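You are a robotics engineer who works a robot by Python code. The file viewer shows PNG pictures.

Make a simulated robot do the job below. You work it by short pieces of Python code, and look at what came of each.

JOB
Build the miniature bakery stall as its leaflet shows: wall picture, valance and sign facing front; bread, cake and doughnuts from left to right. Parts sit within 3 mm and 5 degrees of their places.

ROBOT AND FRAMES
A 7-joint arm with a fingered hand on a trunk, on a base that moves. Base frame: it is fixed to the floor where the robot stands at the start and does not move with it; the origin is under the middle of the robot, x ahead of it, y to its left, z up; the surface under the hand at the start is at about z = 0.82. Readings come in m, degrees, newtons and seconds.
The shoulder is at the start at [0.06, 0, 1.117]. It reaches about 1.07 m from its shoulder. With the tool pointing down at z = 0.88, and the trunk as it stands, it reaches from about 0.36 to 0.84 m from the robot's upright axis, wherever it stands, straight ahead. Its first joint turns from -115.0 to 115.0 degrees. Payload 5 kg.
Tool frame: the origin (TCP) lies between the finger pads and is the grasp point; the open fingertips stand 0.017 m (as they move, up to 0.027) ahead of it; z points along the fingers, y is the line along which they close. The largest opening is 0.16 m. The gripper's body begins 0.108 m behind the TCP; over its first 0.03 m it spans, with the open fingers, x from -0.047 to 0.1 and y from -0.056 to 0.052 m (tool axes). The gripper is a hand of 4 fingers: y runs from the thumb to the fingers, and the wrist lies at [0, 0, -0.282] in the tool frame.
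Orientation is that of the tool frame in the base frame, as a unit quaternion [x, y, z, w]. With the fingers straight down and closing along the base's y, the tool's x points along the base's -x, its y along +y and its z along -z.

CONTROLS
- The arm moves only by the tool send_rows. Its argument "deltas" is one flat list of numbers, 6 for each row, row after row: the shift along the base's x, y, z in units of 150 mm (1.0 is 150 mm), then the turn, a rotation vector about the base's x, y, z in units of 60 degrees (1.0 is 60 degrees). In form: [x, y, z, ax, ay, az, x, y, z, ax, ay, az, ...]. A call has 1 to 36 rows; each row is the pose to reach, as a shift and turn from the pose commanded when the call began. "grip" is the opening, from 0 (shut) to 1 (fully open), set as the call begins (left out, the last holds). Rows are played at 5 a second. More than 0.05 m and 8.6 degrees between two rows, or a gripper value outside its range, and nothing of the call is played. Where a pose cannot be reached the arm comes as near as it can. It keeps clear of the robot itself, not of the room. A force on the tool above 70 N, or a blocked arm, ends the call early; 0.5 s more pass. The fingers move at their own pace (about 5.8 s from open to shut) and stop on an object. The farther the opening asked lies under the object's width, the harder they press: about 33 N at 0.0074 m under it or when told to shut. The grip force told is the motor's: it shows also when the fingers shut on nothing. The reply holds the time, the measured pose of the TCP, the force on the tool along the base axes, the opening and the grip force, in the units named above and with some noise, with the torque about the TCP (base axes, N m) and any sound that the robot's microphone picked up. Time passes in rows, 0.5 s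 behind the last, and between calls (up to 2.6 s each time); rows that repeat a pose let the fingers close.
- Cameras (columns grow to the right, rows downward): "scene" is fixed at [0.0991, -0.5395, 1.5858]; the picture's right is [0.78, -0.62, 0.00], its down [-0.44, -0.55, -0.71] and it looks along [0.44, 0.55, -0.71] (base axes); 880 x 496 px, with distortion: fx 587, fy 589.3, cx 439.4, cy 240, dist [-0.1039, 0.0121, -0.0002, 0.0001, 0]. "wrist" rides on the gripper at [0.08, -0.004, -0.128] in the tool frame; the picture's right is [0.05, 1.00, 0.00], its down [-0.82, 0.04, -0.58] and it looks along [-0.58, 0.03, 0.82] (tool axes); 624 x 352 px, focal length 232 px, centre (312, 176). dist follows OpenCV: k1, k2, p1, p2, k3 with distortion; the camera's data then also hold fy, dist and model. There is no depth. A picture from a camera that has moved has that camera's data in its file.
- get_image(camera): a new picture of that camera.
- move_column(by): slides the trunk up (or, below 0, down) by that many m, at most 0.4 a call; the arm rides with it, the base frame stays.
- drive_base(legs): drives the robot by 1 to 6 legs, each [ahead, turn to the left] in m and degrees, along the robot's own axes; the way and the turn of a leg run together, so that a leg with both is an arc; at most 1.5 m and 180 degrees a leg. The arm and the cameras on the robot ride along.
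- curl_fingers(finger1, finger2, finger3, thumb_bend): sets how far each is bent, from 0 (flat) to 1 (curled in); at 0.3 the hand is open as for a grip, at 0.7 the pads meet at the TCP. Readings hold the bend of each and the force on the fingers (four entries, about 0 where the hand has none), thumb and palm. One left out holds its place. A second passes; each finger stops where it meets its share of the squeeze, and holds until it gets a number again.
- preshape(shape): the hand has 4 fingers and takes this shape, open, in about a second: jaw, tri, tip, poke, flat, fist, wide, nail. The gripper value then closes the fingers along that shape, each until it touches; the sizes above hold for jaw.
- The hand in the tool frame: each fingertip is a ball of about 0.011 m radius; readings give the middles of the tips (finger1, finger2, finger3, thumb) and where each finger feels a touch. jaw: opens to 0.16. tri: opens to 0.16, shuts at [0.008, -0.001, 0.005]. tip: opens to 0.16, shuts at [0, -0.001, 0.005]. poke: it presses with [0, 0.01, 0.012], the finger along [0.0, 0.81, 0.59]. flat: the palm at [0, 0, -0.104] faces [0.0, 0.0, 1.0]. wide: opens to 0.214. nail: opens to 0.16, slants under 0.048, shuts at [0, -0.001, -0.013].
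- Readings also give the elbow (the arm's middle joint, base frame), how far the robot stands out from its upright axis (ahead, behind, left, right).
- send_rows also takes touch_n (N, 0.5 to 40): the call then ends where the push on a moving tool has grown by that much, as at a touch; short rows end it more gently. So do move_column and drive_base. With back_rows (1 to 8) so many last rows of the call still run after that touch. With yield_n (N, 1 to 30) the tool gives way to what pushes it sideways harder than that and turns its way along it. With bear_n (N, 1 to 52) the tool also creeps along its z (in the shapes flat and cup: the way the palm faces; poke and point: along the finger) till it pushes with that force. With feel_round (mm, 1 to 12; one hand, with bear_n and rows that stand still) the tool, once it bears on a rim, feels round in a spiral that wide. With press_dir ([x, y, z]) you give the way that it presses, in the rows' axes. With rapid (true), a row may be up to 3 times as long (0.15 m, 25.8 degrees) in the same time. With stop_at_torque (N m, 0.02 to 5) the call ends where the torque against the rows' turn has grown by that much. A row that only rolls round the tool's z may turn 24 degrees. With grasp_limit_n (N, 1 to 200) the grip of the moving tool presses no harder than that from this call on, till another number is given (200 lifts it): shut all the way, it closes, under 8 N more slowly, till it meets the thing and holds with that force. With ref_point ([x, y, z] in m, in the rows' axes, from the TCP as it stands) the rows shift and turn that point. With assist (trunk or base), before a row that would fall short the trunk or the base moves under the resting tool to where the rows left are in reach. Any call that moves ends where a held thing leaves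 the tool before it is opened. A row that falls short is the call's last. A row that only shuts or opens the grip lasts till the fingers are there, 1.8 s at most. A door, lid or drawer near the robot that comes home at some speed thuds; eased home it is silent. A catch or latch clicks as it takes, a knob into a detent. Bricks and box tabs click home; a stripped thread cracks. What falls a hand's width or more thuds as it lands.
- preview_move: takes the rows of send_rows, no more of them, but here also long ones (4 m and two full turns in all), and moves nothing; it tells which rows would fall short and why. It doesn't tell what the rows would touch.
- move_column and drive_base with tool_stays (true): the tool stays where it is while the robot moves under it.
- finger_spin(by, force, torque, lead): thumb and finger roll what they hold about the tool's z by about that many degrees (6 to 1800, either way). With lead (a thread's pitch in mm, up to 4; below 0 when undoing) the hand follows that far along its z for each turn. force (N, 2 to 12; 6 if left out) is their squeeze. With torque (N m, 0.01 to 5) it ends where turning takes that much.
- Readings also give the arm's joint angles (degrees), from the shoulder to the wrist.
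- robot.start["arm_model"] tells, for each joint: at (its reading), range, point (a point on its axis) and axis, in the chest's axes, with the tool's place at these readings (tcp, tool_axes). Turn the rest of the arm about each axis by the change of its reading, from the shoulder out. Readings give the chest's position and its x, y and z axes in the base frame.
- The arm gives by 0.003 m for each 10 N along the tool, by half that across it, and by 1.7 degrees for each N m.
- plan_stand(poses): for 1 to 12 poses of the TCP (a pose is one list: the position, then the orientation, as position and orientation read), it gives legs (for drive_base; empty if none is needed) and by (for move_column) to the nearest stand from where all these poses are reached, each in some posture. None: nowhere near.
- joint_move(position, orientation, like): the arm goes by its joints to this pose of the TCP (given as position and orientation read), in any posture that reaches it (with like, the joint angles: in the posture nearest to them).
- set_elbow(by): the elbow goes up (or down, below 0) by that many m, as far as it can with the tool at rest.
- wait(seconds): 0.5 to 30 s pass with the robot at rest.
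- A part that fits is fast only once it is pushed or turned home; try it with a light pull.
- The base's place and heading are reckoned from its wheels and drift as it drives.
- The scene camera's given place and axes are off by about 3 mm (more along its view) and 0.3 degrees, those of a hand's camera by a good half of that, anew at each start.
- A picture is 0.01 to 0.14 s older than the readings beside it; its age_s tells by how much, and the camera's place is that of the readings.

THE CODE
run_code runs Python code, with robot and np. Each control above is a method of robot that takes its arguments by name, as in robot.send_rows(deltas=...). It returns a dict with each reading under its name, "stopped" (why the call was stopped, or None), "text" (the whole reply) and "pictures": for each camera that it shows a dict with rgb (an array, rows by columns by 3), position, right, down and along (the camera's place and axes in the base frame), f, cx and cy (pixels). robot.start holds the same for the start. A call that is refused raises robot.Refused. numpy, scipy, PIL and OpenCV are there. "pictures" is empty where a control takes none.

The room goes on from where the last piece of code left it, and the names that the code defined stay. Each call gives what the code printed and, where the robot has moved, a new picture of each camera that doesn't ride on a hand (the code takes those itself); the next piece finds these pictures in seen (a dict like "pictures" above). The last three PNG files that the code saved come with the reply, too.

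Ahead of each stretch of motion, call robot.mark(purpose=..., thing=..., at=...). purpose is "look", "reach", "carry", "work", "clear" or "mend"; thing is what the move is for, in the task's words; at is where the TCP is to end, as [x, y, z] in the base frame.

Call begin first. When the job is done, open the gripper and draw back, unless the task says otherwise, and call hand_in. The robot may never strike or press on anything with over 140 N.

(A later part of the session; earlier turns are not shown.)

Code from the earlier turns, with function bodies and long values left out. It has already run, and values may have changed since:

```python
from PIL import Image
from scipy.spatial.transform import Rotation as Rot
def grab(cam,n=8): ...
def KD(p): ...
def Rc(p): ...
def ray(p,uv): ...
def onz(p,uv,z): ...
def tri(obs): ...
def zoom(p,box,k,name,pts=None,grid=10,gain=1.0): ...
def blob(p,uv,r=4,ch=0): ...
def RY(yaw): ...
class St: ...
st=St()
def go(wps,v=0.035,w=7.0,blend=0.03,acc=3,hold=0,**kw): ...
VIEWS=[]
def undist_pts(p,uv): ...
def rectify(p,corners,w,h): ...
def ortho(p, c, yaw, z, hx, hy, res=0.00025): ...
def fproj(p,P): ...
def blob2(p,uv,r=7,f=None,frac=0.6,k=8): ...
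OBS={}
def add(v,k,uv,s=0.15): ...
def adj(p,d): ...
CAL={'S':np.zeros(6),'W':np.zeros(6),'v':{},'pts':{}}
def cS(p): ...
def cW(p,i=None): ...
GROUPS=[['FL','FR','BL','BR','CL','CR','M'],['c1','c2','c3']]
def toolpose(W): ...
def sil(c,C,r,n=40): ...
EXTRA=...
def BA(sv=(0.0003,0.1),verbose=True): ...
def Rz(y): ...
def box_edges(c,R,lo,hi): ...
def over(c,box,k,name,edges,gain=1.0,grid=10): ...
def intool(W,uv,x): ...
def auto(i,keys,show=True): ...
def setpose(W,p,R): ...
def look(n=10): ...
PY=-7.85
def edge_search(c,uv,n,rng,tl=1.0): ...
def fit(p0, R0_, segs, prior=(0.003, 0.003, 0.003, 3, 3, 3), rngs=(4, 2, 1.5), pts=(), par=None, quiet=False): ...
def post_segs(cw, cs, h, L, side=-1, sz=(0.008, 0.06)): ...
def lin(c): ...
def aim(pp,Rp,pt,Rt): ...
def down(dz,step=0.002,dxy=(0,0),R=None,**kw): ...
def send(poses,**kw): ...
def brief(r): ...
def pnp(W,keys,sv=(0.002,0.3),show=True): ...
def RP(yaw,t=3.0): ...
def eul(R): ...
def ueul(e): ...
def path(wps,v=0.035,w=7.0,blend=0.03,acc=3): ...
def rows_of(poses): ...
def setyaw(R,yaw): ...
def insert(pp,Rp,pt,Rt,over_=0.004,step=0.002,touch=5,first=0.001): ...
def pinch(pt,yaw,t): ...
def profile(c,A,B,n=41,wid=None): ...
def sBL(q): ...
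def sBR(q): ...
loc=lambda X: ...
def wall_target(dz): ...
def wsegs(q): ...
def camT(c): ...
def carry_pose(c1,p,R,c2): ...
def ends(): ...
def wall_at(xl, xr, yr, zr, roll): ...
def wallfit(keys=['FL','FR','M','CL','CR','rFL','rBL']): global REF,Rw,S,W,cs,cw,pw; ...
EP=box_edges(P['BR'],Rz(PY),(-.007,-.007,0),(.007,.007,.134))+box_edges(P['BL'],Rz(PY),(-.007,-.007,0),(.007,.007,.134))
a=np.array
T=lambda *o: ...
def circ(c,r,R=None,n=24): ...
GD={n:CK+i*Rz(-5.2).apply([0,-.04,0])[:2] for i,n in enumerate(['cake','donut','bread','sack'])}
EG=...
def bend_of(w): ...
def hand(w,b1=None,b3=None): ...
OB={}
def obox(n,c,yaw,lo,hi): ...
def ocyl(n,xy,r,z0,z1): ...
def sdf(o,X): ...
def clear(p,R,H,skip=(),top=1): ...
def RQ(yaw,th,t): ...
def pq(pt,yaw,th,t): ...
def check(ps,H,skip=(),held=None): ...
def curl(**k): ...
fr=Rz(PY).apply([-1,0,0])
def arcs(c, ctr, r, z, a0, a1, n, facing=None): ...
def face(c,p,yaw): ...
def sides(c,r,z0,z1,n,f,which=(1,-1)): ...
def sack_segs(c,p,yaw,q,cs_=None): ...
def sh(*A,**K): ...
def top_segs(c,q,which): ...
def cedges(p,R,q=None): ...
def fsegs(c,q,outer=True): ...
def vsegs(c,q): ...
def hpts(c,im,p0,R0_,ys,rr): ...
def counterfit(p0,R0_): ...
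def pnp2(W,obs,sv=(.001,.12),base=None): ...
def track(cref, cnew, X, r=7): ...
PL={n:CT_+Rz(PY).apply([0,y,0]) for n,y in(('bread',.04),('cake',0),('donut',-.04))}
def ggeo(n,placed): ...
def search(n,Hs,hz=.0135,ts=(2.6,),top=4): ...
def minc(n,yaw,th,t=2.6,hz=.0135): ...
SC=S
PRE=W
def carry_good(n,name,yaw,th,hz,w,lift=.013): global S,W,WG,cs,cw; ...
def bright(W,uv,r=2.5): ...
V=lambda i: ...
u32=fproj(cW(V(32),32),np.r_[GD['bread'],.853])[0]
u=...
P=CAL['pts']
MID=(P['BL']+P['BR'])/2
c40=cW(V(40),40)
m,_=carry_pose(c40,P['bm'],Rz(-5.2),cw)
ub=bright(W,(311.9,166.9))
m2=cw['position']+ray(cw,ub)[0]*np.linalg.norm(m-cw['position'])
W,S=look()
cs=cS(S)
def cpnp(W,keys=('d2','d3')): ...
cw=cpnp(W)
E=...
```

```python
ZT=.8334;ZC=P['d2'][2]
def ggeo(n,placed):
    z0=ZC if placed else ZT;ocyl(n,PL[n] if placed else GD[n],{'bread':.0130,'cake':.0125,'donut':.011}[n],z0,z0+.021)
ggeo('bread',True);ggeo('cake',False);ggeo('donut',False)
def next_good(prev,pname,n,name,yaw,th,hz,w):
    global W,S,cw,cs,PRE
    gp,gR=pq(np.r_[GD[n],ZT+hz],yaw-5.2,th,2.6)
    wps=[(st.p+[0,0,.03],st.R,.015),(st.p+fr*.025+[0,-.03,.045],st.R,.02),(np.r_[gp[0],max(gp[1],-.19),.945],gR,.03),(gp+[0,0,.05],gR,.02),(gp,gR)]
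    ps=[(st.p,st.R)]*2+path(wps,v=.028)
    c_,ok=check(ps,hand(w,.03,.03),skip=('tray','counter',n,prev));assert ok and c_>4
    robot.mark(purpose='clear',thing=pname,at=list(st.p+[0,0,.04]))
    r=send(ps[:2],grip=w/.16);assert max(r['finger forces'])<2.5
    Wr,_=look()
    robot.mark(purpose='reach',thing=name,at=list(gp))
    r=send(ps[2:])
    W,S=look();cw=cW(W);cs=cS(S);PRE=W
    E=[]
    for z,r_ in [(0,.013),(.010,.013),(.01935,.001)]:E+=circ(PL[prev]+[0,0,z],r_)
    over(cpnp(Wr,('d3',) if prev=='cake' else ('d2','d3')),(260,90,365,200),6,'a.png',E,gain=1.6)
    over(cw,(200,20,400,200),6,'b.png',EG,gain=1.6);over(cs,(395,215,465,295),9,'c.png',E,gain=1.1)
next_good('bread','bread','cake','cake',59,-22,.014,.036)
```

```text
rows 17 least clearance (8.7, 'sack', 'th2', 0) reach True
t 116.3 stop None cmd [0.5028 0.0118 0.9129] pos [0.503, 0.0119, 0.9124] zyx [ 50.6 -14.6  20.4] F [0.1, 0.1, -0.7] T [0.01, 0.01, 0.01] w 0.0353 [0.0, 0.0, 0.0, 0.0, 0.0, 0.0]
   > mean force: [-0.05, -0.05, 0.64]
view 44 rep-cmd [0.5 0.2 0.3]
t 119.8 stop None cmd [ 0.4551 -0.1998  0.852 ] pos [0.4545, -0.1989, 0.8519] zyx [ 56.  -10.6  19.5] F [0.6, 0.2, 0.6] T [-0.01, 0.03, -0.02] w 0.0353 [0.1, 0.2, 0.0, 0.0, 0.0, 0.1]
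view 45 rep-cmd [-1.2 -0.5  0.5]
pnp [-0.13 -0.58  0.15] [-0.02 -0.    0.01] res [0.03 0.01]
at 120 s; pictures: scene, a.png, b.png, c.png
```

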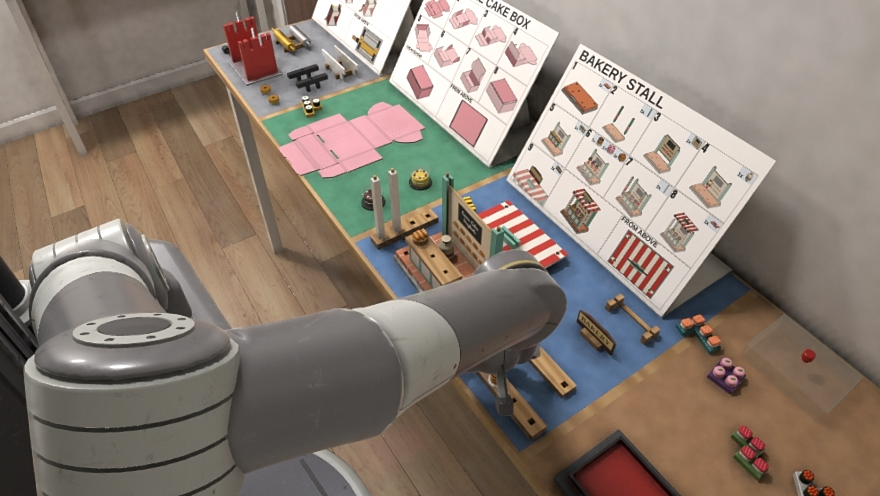

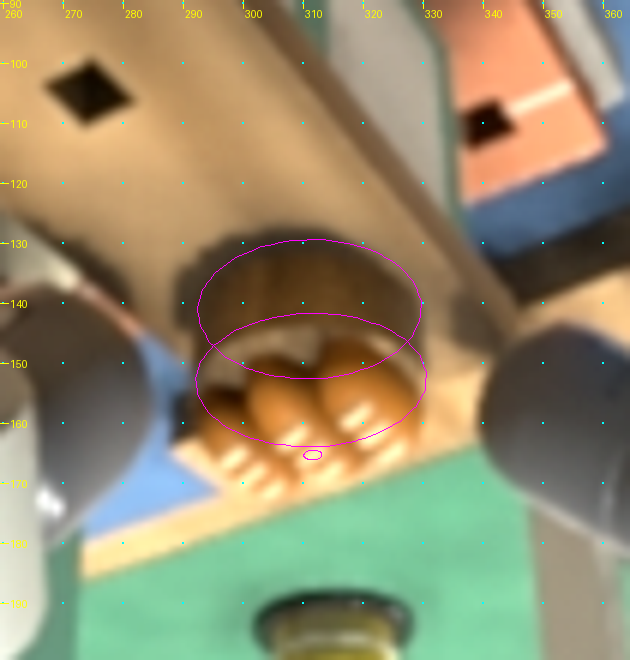

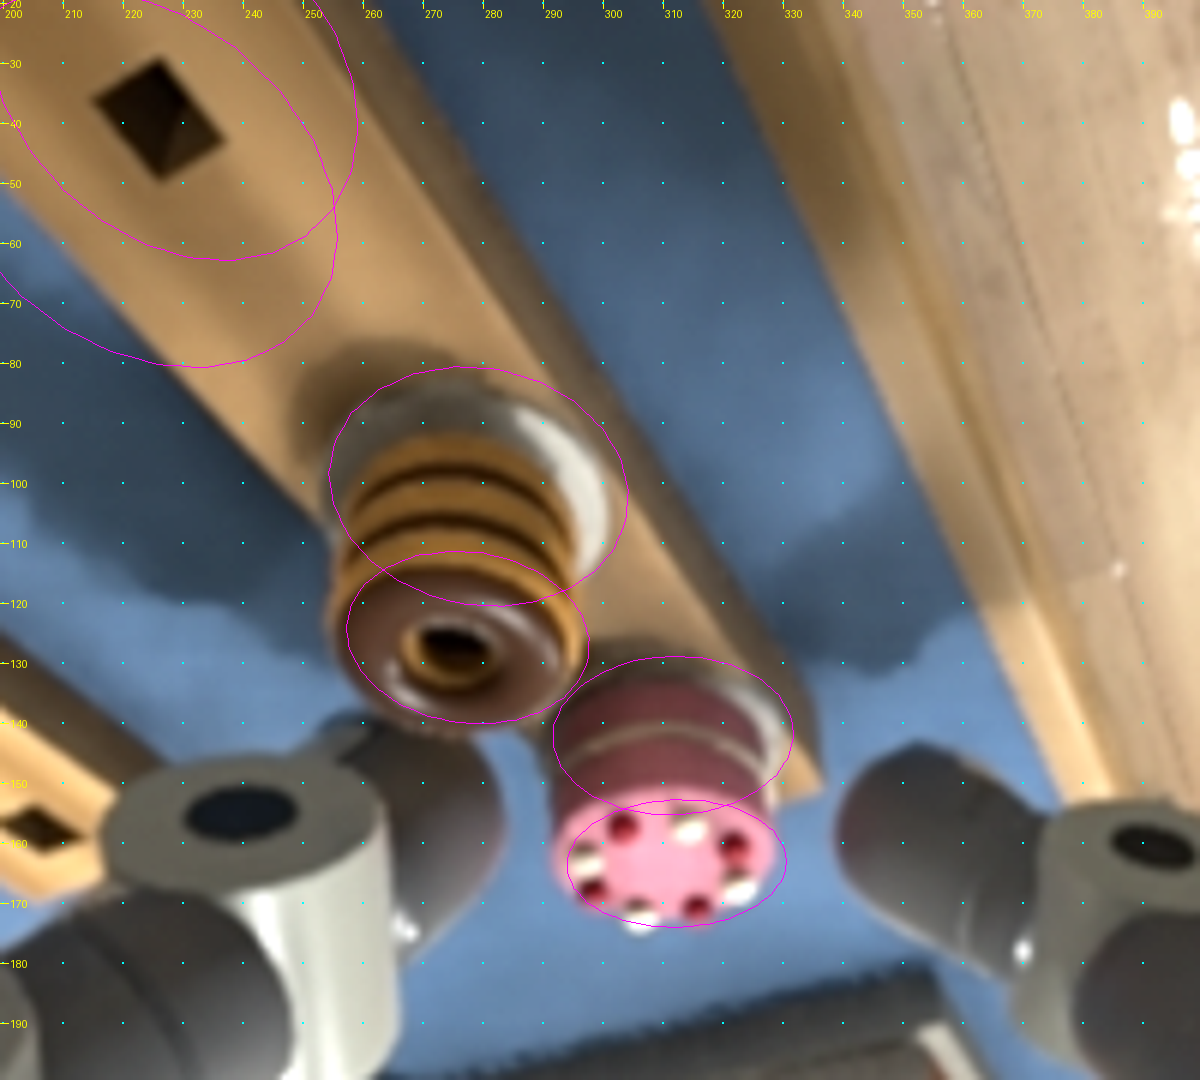

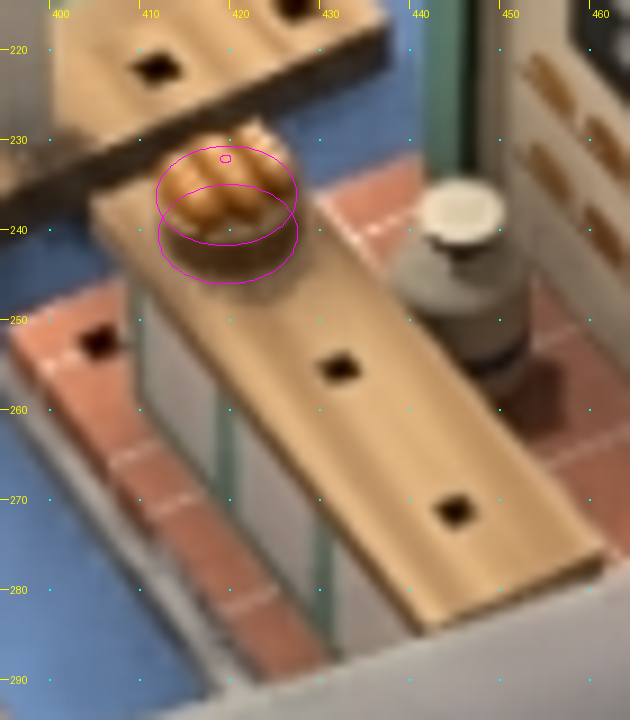

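```python
carry_good('cake','cake',59,-22,.014,.023)
```

```text
rows 14 least clearance (7.0, 'donut', 'th2', 0) reach True
rows 14 least clearance (7.0, 'donut', 'th2', 0) reach True
t 121.3 stop None cmd [ 0.4551 -0.1998  0.852 ] pos [0.4547, -0.1991, 0.8517] zyx [ 56.1 -10.5  19.5] F [1.7, -0.3, 0.1] T [-0.02, -0.02, 0.03] w 0.0191 [0.0, 13.5, 0.0, 0.0, 14.3, 0.0]
   > mean force: [0.31, -0.44, 0.09]
   > touch: [-, [0.0004, 0.0114, 0.0058], -, [0.0012, -0.0131, 0.0054]]
[[0.0298, 0.1113, -0.0041], [-0.0001, 0.0189, 0.0063], [-0.0294, 0.1116, -0.0041], [0.0004, -0.0225, 0.0037]]
view 46 rep-cmd [-1.  -0.6  0.4]
t 124.5 stop None cmd [ 0.4978 -0.0278  0.9257] pos [0.4963, -0.0281, 0.925] zyx [ 53.4 -11.5  19.1] F [0.5, -0.6, -0.5] T [0.01, -0.01, -0.01] w 0.019 [0.0, 14.1, 0.0, 0.1, 14.0, 0.0]
   > touch: [-, [-0.0005, 0.0112, 0.0069], -, [0.0011, -0.0134, 0.0035]]
[[0.0304, 0.0949, 0.0048], [-0.0001, 0.0189, 0.0063], [-0.0302, 0.0988, 0.0028], [0.0004, -0.0225, 0.0037]]
view 47 rep-cmd [ 0.1 -0.9  0.4]
at 124 s; pictures: scene, a.png, b.png, c.png
```

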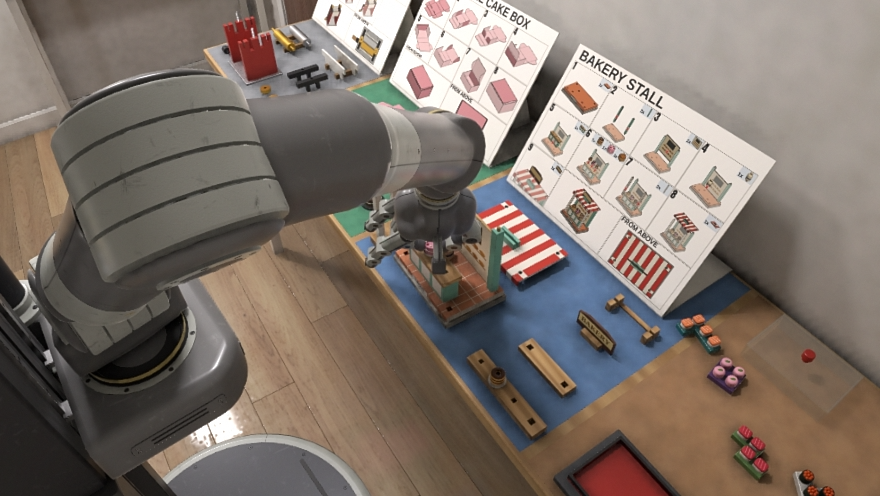

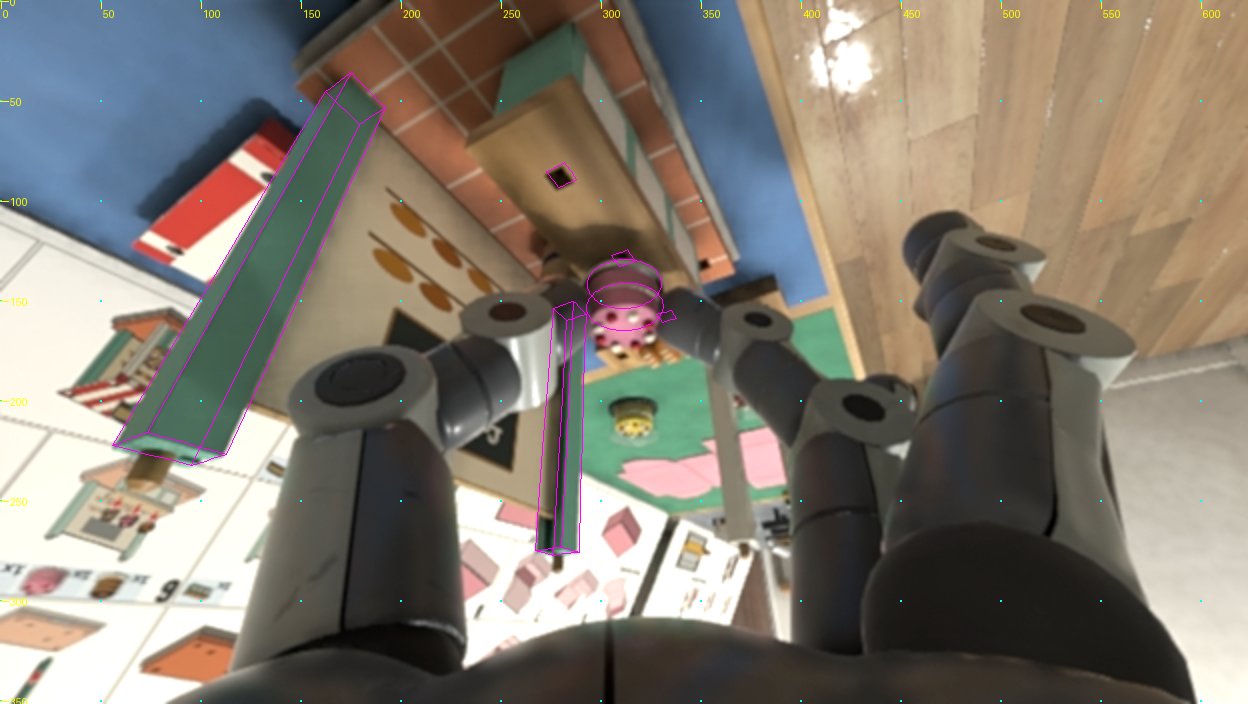

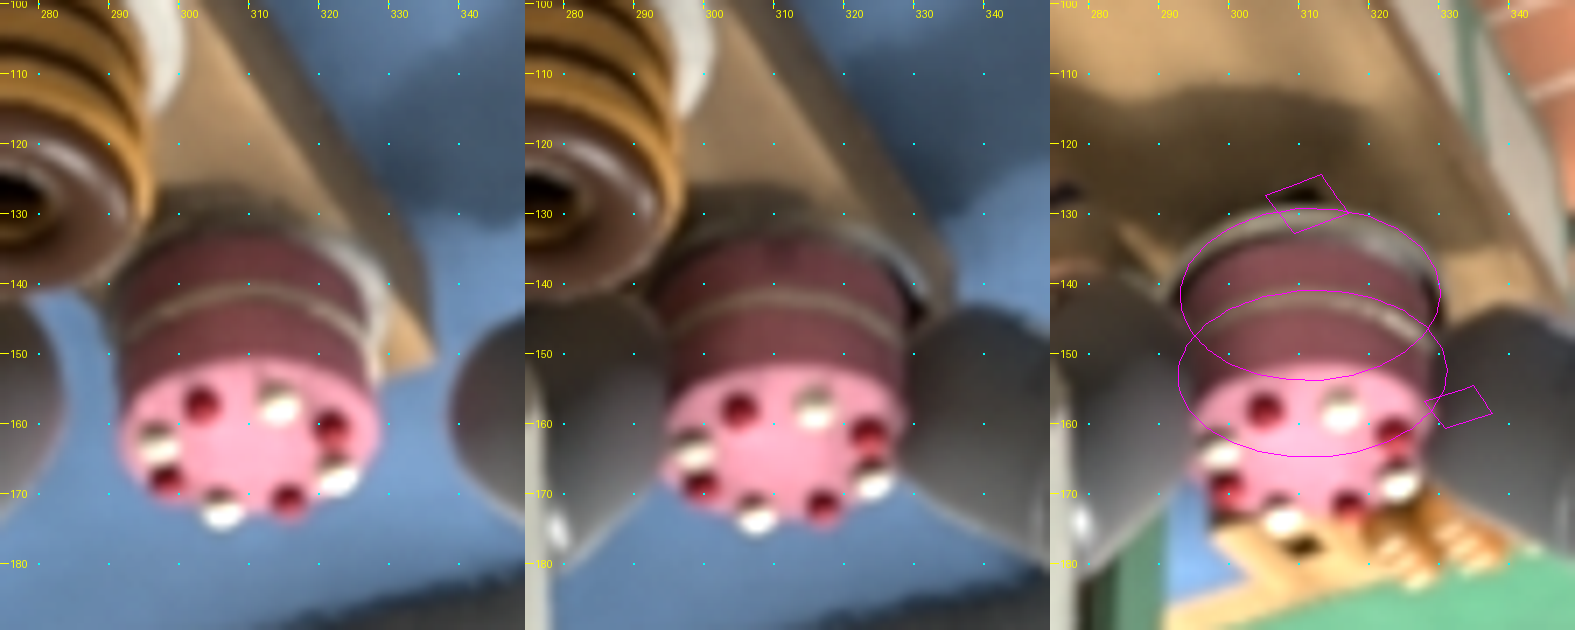

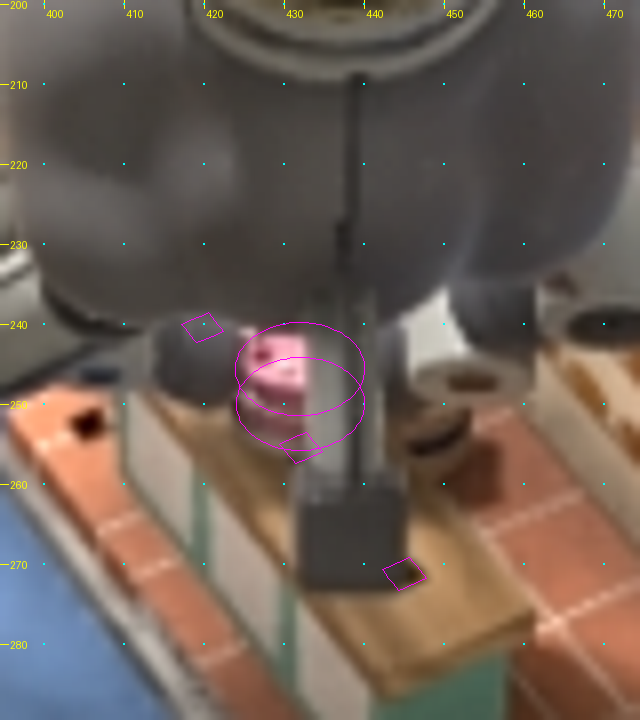

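```python
S47=VIEWS[47][1];cs=cS(S47)
for k,n in(('t3','bread'),('t1','cake')):
    u=fproj(cs,np.r_[GD[n],ZT])[0];add('S',k,blob2(S47,blob2(S47,u,5),5))
add(45,'t3',blob2(V(45),blob2(V(45),(226,39.5),16),16));add(45,'hR',blob2(V(45),blob2(V(45),(206,157.5),7),7),.25)
add(45,'km',(309.8,164.0),.25);add('S','km',(481.4,354.1),.2);add(1,'km',(290.05,36.3),.3);add(32,'km',(423.3,20.3),.5)
GROUPS.append(['t3','t4'])
add(47,'d3',blob2(W,blob2(W,(279,88),10),10));add(47,'k4',blob2(W,(310.5,177.5),4),.4)
add(47,'d2',(311.0,129.2),.6)
BA(sv=(0.0007,0.15),verbose=['t3','t4','km','dm','d2','d3','k4']);P=CAL['pts']
cw=cW(W,47);c45=cW(V(45),45)
m,_=carry_pose(c45,P['km'],Rz(-5.2),cw);ub=a([311.4,164.75])
m2=cw['position']+ray(cw,ub)[0]*np.linalg.norm(m-cw['position']);print(m,m2,'off mm',(m2-P['d2'])*1e3,'mark height',P['km'][2]-P['t3'][2])
E=cedges(P['d2'],Rz(PY))+box_edges(P['d2'],Rz(PY),(-.003,-.003,0),(.003,.003,0))
for z,r_ in [(-.0187+.002,.0138),(-.002,.012)]:E+=circ(m2+[0,0,z],r_)
over(cw,(225,30,375,190),7,'a.png',E,gain=1.7)
```

```text
cost 1313.1135366400656 n 274
S [ 1.37  1.91 -4.94] [-0.03 -0.18 -0.11] +- [1.46 1.35 0.96] [0.08 0.09 0.08]
W [-0.34 -0.42 -0.09] [ 0.02 -0.14  0.06] +- [0.29 0.32 0.42] [0.07 0.07 0.07]
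0 [ 0.18 -0.37  0.12] [-0.04  0.05 -0.01]
1 [ 0.33 -1.13 -0.25] [0.11 0.01 0.18]
2 [-0.09 -0.37 -0.07] [ 0.07  0.07 -0.11]
3 [0.5  0.07 0.15] [-0.04  0.07 -0.  ]
4 [0.37 0.46 0.18] [-0.01 -0.02 -0.03]
5 [-0.59  0.31  0.11] [ 0.05  0.11 -0.06]
6 [-1.26  0.37  0.41] [-0.01  0.03  0.23]
11 [-0.14  0.03  0.92] [ 0.13 -0.   -0.08]
12 [ 0.25 -0.24  0.06] [-0.03 -0.11  0.01]
16 [-0.2  -0.65  0.42] [-0.16 -0.04  0.21]
30 [ 0.78 -0.49  0.24] [-0.03 -0.08  0.02]
32 [-0.31 -0.31 -0.2 ] [-0.06 -0.13 -0.07]
34 [ 0.24  0.08 -1.44] [0.03 0.01 0.03]
39 [0.06 0.2  0.  ] [ 0.07 -0.06 -0.  ]
40 [-0.02  1.51  1.06] [ 0.11 -0.12  0.15]
42 [-0.08  0.64 -0.2 ] [-0.09 -0.27  0.06]
45 [ -1.28   0.47 -61.35] [  0.     1.12 -16.39]
47 [ 0.67 -0.55  0.01] [-0.09  0.01 -0.08]
d2 [ 0.4988 -0.0261  0.894 ] [0.4 0.4 0.6] max px 0.89
d3 [ 0.4936 -0.0658  0.894 ] [0.4 0.4 0.6] max px 0.06
dm [ 0.4521 -0.238   0.8547] [0.5 0.5 0.7] max px 0.31
k4 [0.5909 0.1059 0.8337] [0.4 0.4 0.6] max px 0.21
km [ 0.4564 -0.198   0.8496] [0.4 0.5 0.9] max px 4.6
t3 [ 0.4169 -0.3107  0.8362] [5.7 6.1 1.3] max px 28.39
t4 [ 0.4435 -0.3182  0.8362] [0.7 0.6 1.3] max px 0.08
[0.525  0.0176 0.8886] [0.5275 0.0162 0.8889] off mm [28.6897 42.3328 -5.05  ] mark height 0.01344421953505337
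at 124 s; pictures: a.png
```

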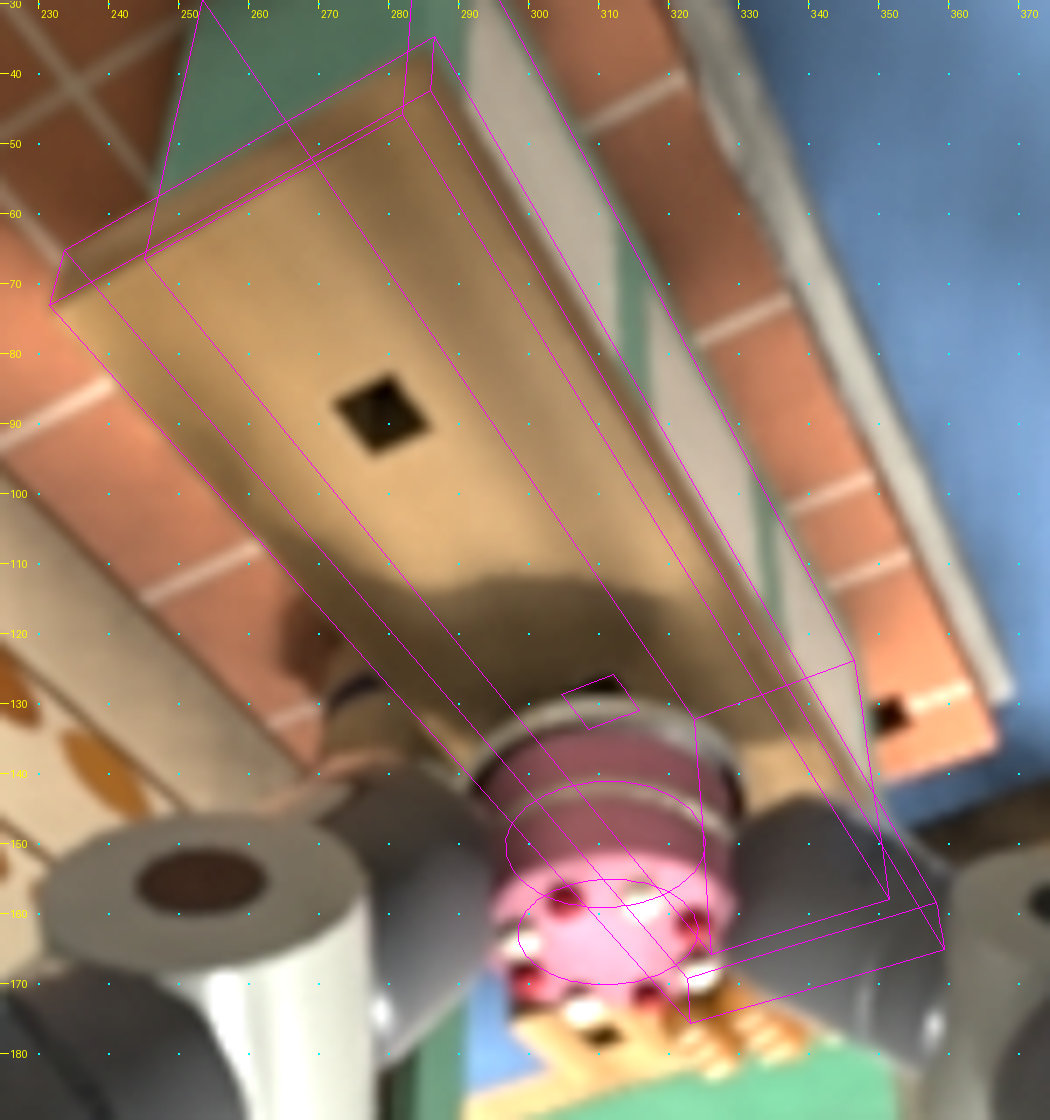

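```python
OBS[(45,'hL')]=OBS.pop((45,'hR'));CAL['v'].pop(45)
BA(sv=(0.0007,0.15),verbose=False);P=CAL['pts'];print({k:P[k] for k in['t3','t4','km','dm','d2','d3']},CAL['v'][45],CAL['v'][47])
cw=cW(W,47);c45=cW(V(45),45)
m,_=carry_pose(c45,P['km'],Rz(-5.2),cw)
m2=cw['position']+ray(cw,ub)[0]*np.linalg.norm(m-cw['position']);HK=P['km'][2]-P['t3'][2];print(m,m2,'off mm',(m2-P['d2'])*1e3,'mark height',HK)
E=box_edges(P['d2'],Rz(PY),(-.003,-.003,0),(.003,.003,0))
for z,r_ in [(-HK+.002,.0138),(-.002,.012)]:E+=circ(m2+[0,0,z],r_)
over(cw,(265,100,355,190),7,'a.png',E,gain=1.7)
```

```text
cost 64.53246810934307 n 274
S [ 2.44  0.87 -5.04] [ 0.02 -0.12 -0.09] +- [1.46 1.32 0.94] [0.08 0.09 0.08]
W [-0.33 -0.38 -0.1 ] [ 0.01 -0.16  0.12] +- [0.29 0.32 0.41] [0.07 0.07 0.07]
{'t3': array([ 0.4493, -0.2777,  0.8335]), 't4': array([ 0.4451, -0.3175,  0.8335]), 'km': array([ 0.4564, -0.1983,  0.8514]), 'dm': array([ 0.4526, -0.2381,  0.8542]), 'd2': array([ 0.4989, -0.0261,  0.8941]), 'd3': array([ 0.4938, -0.0658,  0.8942])} [ 0.001  -0.0003 -0.0005 -0.0006 -0.0009 -0.0008] [ 0.0005 -0.0004  0.     -0.0014  0.0002 -0.0011]
[ 0.4998 -0.0264  0.9245] [ 0.4992 -0.0256  0.9249] off mm [ 0.261   0.5317 30.7476] mark height 0.017836762545610174
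at 124 s; pictures: a.png
```

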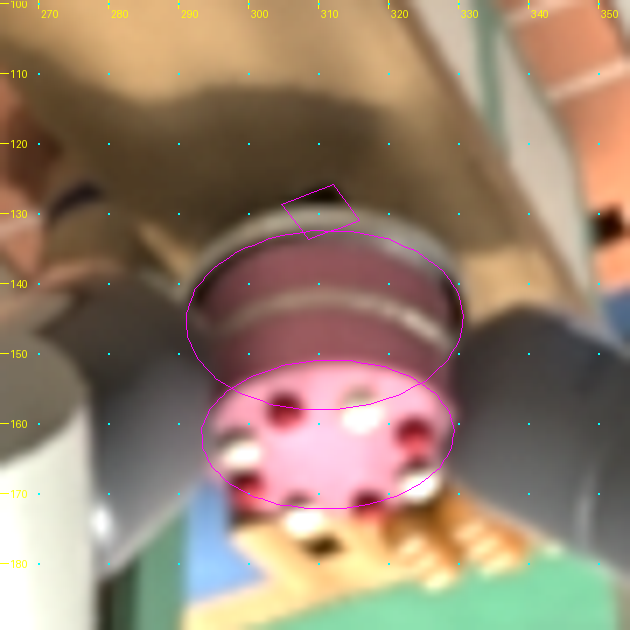

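```python
for n,k in(('bread','d1'),('cake','d2'),('donut','d3')):PL[n]=P[k]
r,tp=insert(m2-[0,0,HK],Rz(PY),P['d2'],Rz(PY),touch=3,over_=.003)
W,S=look();cs=cS(S)
def cpnp(W,keys=('d3',),base=47):
    c=cW(W,base);ob=[]
    for k in keys:
        uv=fproj(c,P[k])[0];rr=.008*232/np.dot(P[k]-c['position'],c['along'])
        if uv[1]>rr*.7:ob.append((P[k],blob2(W,blob2(W,uv,rr),rr),.15))
    return pnp2(W,ob,base=c)
cw=cpnp(W)
E=[]
for z,r_ in [(0,.0138),(HK-.002,.012)]:E+=circ(P['d2']+[0,0,z],r_)
over(cw,(260,90,365,200),6,'b.png',E,gain=1.6)
```

```text
seat expected at [ 0.4975 -0.0283  0.9128] [ 51.15 -22.     2.6 ]
t 126.4 stop stopped in row 7: the force on the tool changed by as much as was aske cmd [ 0.4975 -0.0283  0.9179] pos [0.4978, -0.0263, 0.9177] zyx [ 53.6 -11.4  18.9] F [-0.7, 0.3, 1.8] T [0.04, -0.01, 0.04] w 0.0194 [0.0, 14.8, 0.0, 0.1, 14.5, 0.0]
   > touch: [-, [0.0004, 0.0121, 0.0057], -, [0.0009, -0.0131, 0.0037]]
above seat by mm 5.2
view 48 rep-cmd [0.7 0.8 0.6]
pnp [-0.3   1.15  0.22] [0.03 0.01 0.01] res [0.01]
at 126 s; pictures: scene, b.png
```

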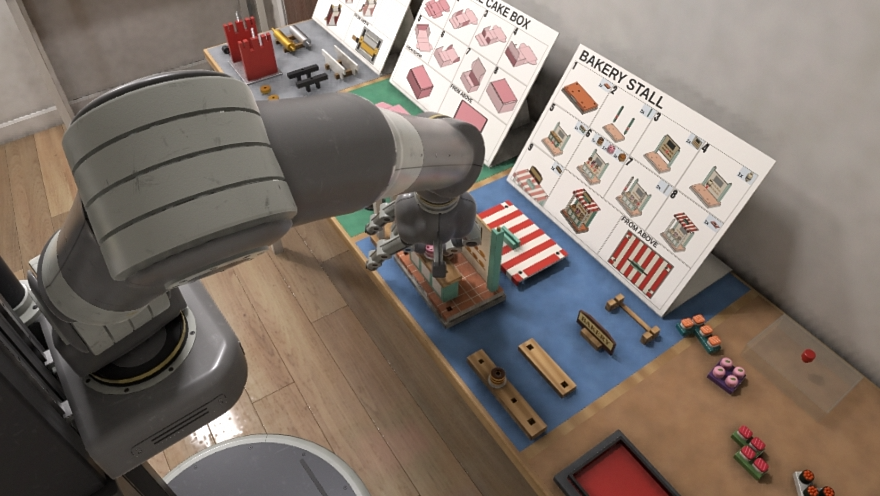

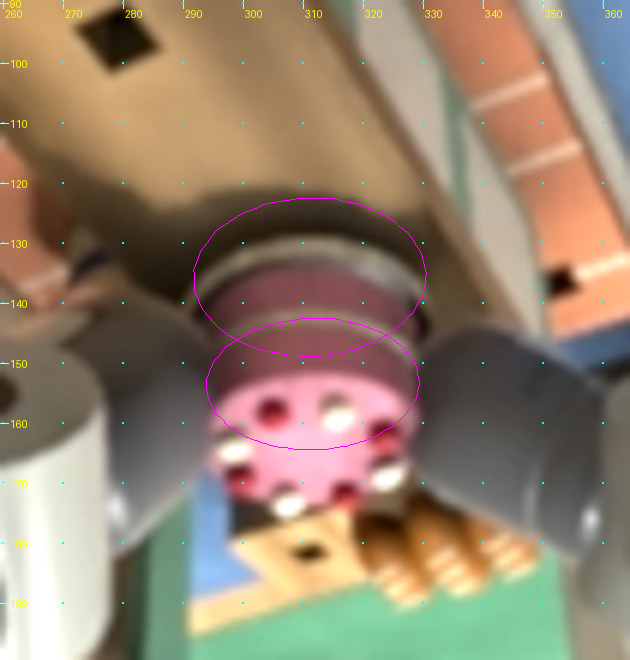

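```python
c47=cW(V(47),47)
LM2=[P['d3'],P['BR']+[0,0,.134],P['k4'],P['FL'],P['BL']+[0,0,.134],P['d2']+Rz(PY).apply([.018,-.061,0]),P['d2']+Rz(PY).apply([-.018,-.061,0])]+[MID+Rz(PY).apply([x,y,0]) for x,y in((-.0285,-.057),(-.043,-.071),(-.0285,-.0285),(-.098,0),(-.098,.0285))]
def trackpose(cref,W,LMs,base,sv=(.002,.2)):
    cn=cW(W,base);ob=[track(cref,cn,X,6) for X in LMs if all(10<fproj(c,X)[0][1]<340 and 10<fproj(c,X)[0][0]<614 for c in(cref,cn))]
    c2=pnp2(W,ob,base=cn,sv=sv);c0=cW(W)
    Rt=Rot.from_matrix(Rc(c2).T@Rc(c0));tcp=c2['position']+Rt.apply(W['cmd'][0]-c0['position']);print('tcp-cmd',np.round((tcp-W['cmd'][0])*1e3,2));return c2
trackpose(c47,V(47),LM2,47)
cw=trackpose(c47,W,LM2,47)
m3,_=carry_pose(c47,m2,Rz(PY),cw);print('pred',fproj(cw,m3),'off',(m3-P['d2']-[0,0,HK])*1e3)
def red(W,uv): return blob2(W,blob2(W,uv,4.5,f=lambda A:A[...,1],frac=.4),4.5,f=lambda A:A[...,1],frac=.4)
for i in(45,47,48):print(i,[np.round(red(V(i),a(u)-([1.6,.7] if i==45 else 0)),2) for u in[(305.2,158),(317,171.3)]])
E=box_edges(P['d2'],Rz(PY),(-.003,-.003,0),(.003,.003,0))
for z,r_ in [(-HK,.0138),(-.002,.012)]:E+=circ(m3+[0,0,z],r_)
over(cw,(265,100,355,190),6,'a.png',E,gain=1.7);over(cs,(415,232,450,265),18,'b.png',E,gain=1.5)
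```

```text
pnp [ 0.  0. -0.] [-0.  0.  0.] res [0. 0. 0. 0. 0. 0. 0. 0. 0. 0. 0. 0.]
tcp-cmd [-0.61  0.01 -0.55]
pnp [-0.51  1.15  0.86] [-0.03 -0.01  0.03] res [ 0.13  0.03  0.12  0.11  0.34  0.18  0.45  0.03  0.04 10.62  0.01  0.04]
tcp-cmd [ 0.54  0.78 -0.13]
pred [[311.4  164.75]] off [1.1463 0.7701 5.5944]
45 [array([303.15, 157.06]), array([315.65, 170.62])]
47 [array([305.1, 157.9]), array([317.26, 171.48])]
48 [array([304.89, 158.05]), array([317.07, 171.62])]
at 126 s; pictures: a.png, b.png
```

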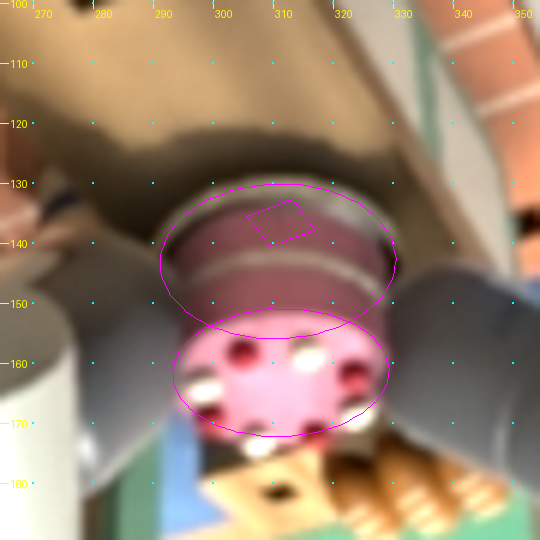

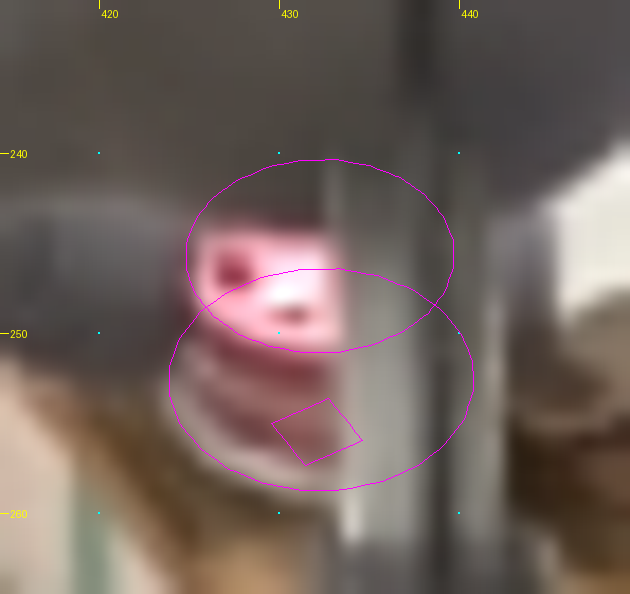

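```python
print(st.p, eul(st.R))
```

```text
[ 0.4975 -0.0283  0.9179] [ 51.15 -22.     2.6 ]
at 126 s; pictures: none, as the robot has not moved
```

```python
p=st.p.copy();d=a([-.0012,-.0008,0])
robot.mark(purpose='mend',thing='cake',at=list(p+d+[0,0,-.0054]))
r=send([(p+[0,0,.0012]+d*.3,st.R),(p+[0,0,.0014]+d,st.R)])
W,S=look(); cw=trackpose(c47,W,LM2,47); m3,_=carry_pose(c47,m2,Rz(PY),cw); off=m3-P['d2']-[0,0,HK];print(off*1e3)
```

```text
t 127.2 stop None cmd [ 0.4963 -0.0291  0.9193] pos [0.4962, -0.0276, 0.9194] zyx [ 53.6 -11.4  18.9] F [-0.5, 0.0, 0.3] T [0.01, -0.01, 0.0] w 0.0193 [0.1, 14.5, 0.0, 0.0, 14.6, 0.0]
   > touch: [-, [-0.0005, 0.012, 0.0059], -, [0.0012, -0.0134, 0.0036]]
view 49 rep-cmd [-0.6 -1.6  0.7]
pnp [0.01 0.31 0.31] [-0.03 -0.02  0.07] res [0.25 0.07 0.12 0.09 0.12 0.45 0.14 0.11 0.12 6.39 0.13 0.15]
tcp-cmd [-0.44  0.36 -0.52]
[-1.033  -0.4457  6.6044]
at 127 s; pictures: scene
```

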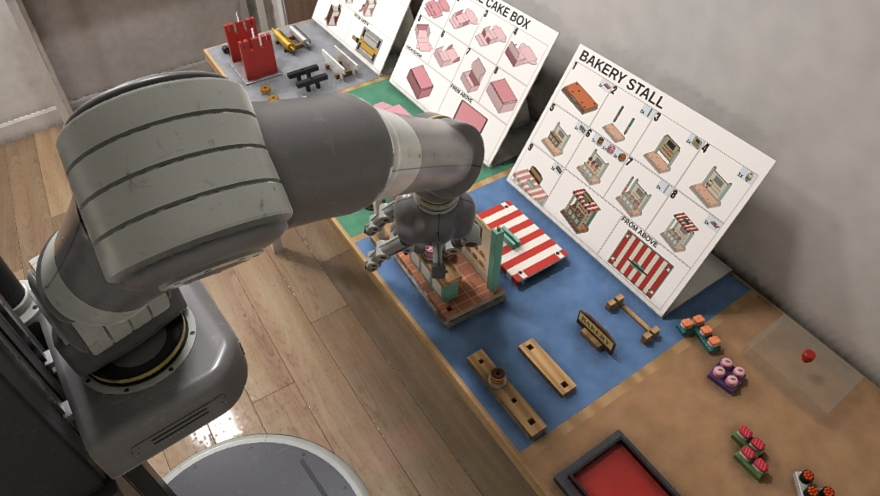

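```python
p=st.p.copy()
r=send([(np.r_[p[:2]+[.0001,0.0001],z],st.R) for z in (.9183,.917,.915,.913,.9115,.910)],touch_n=3)
W,S=look(); cw=trackpose(c47,W,LM2,47); m3,_=carry_pose(c47,m2,Rz(PY),cw); off=m3-P['d2']-[0,0,HK];print(off*1e3)
E=[]
for z,r_ in [(0,.013),(.010,.013)]:E+=circ(PL['cake']+[0,0,z],r_)
over(cw,(260,90,365,200),6,'a.png',E,gain=1.6)
```

```text
t 128.5 stop stopped in row 4: the force on the tool changed by as much as was aske cmd [ 0.4964 -0.029   0.9178] pos [0.496, -0.0286, 0.9179] zyx [ 53.6 -11.4  18.9] F [0.1, -0.1, 1.8] T [0.04, -0.04, -0.03] w 0.0193 [0.1, 14.9, 0.0, 0.0, 14.6, 0.1]
   > touch: [-, [-0.0003, 0.0125, 0.0058], -, [0.0013, -0.0133, 0.0046]]
view 50 rep-cmd [-0.2 -0.3  0.1]
pnp [-0.65  0.99  0.63] [-0.08 -0.02  0.05] res [0.18 0.12 0.18 0.11 0.35 0.61 0.9  0.13 0.22 7.82 0.02 0.06]
tcp-cmd [ 0.44  0.43 -0.24]
[-0.0533 -0.2742  5.3912]
at 128 s; pictures: scene, a.png
```

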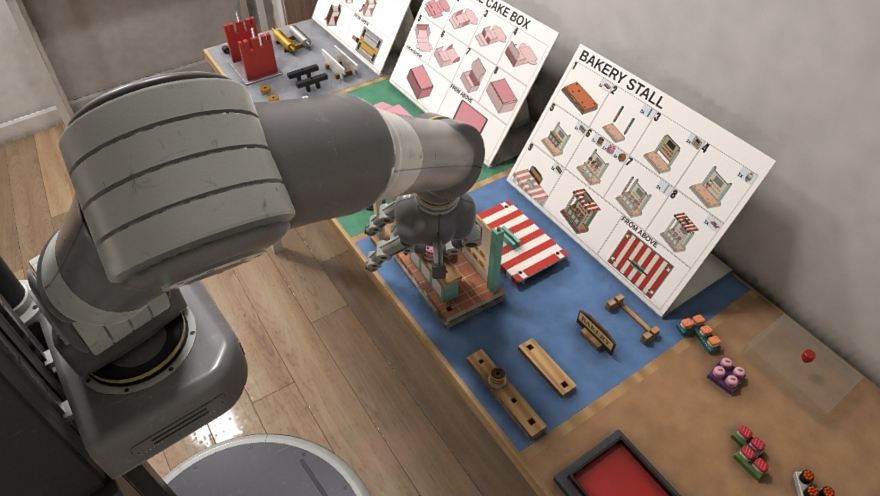

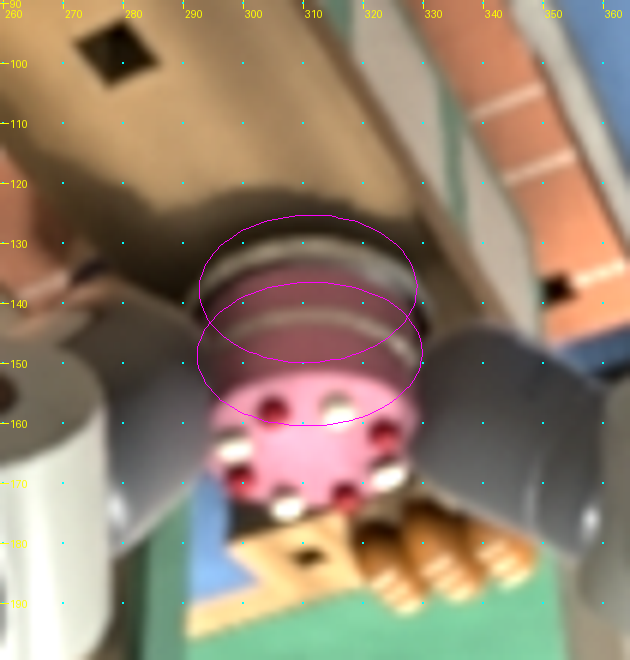

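```python
for i in range(40,51):print(i,V(i)['cmd'][0],np.round(eul(V(i)['cmd'][1]),2),V(i)['read']['gripper_width'],V(i)['read']['force'])
print(m2,c47['position'])
ims=[zoom(V(i),(280,110,345,185),8,None,gain=1.6) for i in (45,46,47)];ims2=[zoom(V(i),(280,110,345,185),8,None,gain=1.6) for i in (48,49,50)]
Image.fromarray(np.vstack([np.hstack(ims),np.hstack(ims2)])).save('a.png')
zoom(V(46),(0,0,624,352),2,'b.png',grid=50,gain=1.3);zoom(V(50),(0,0,624,352),2,'c.png',grid=50,gain=1.3)
```

```text
40 [ 0.4476 -0.2796  0.8502] [ 49.8 -25.    2.6] 0.0367 [0.5, 0.2, 0.3]
41 [ 0.4476 -0.2796  0.8502] [ 49.8 -25.    2.6] 0.0237 [-0.5, -0.2, 0.5]
42 [0.5027 0.0117 0.9246] [ 47.15 -25.     2.6 ] 0.0236 [-0.3, 0.2, 0.0]
43 [0.5028 0.0118 0.9129] [ 47.15 -25.     2.6 ] 0.0236 [0.5, 0.2, 2.1]
44 [0.5028 0.0118 0.9129] [ 47.15 -25.     2.6 ] 0.0353 [0.1, 0.1, -0.7]
45 [ 0.4551 -0.1998  0.852 ] [ 53.8 -22.    2.6] 0.0353 [0.6, 0.2, 0.6]
46 [ 0.4551 -0.1998  0.852 ] [ 53.8 -22.    2.6] 0.0191 [1.7, -0.3, 0.1]
47 [ 0.4978 -0.0278  0.9257] [ 51.15 -22.     2.6 ] 0.019 [0.5, -0.6, -0.5]
48 [ 0.4975 -0.0283  0.9179] [ 51.15 -22.     2.6 ] 0.0194 [-0.7, 0.3, 1.8]
49 [ 0.4963 -0.0291  0.9193] [ 51.15 -22.     2.6 ] 0.0193 [-0.5, 0.0, 0.3]
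50 [ 0.4964 -0.029   0.9178] [ 51.15 -22.     2.6 ] 0.0193 [0.1, -0.1, 1.8]
[ 0.4992 -0.0256  0.9249] [ 0.4289 -0.1292  1.0137]
at 128 s; pictures: a.png, b.png, c.png
```

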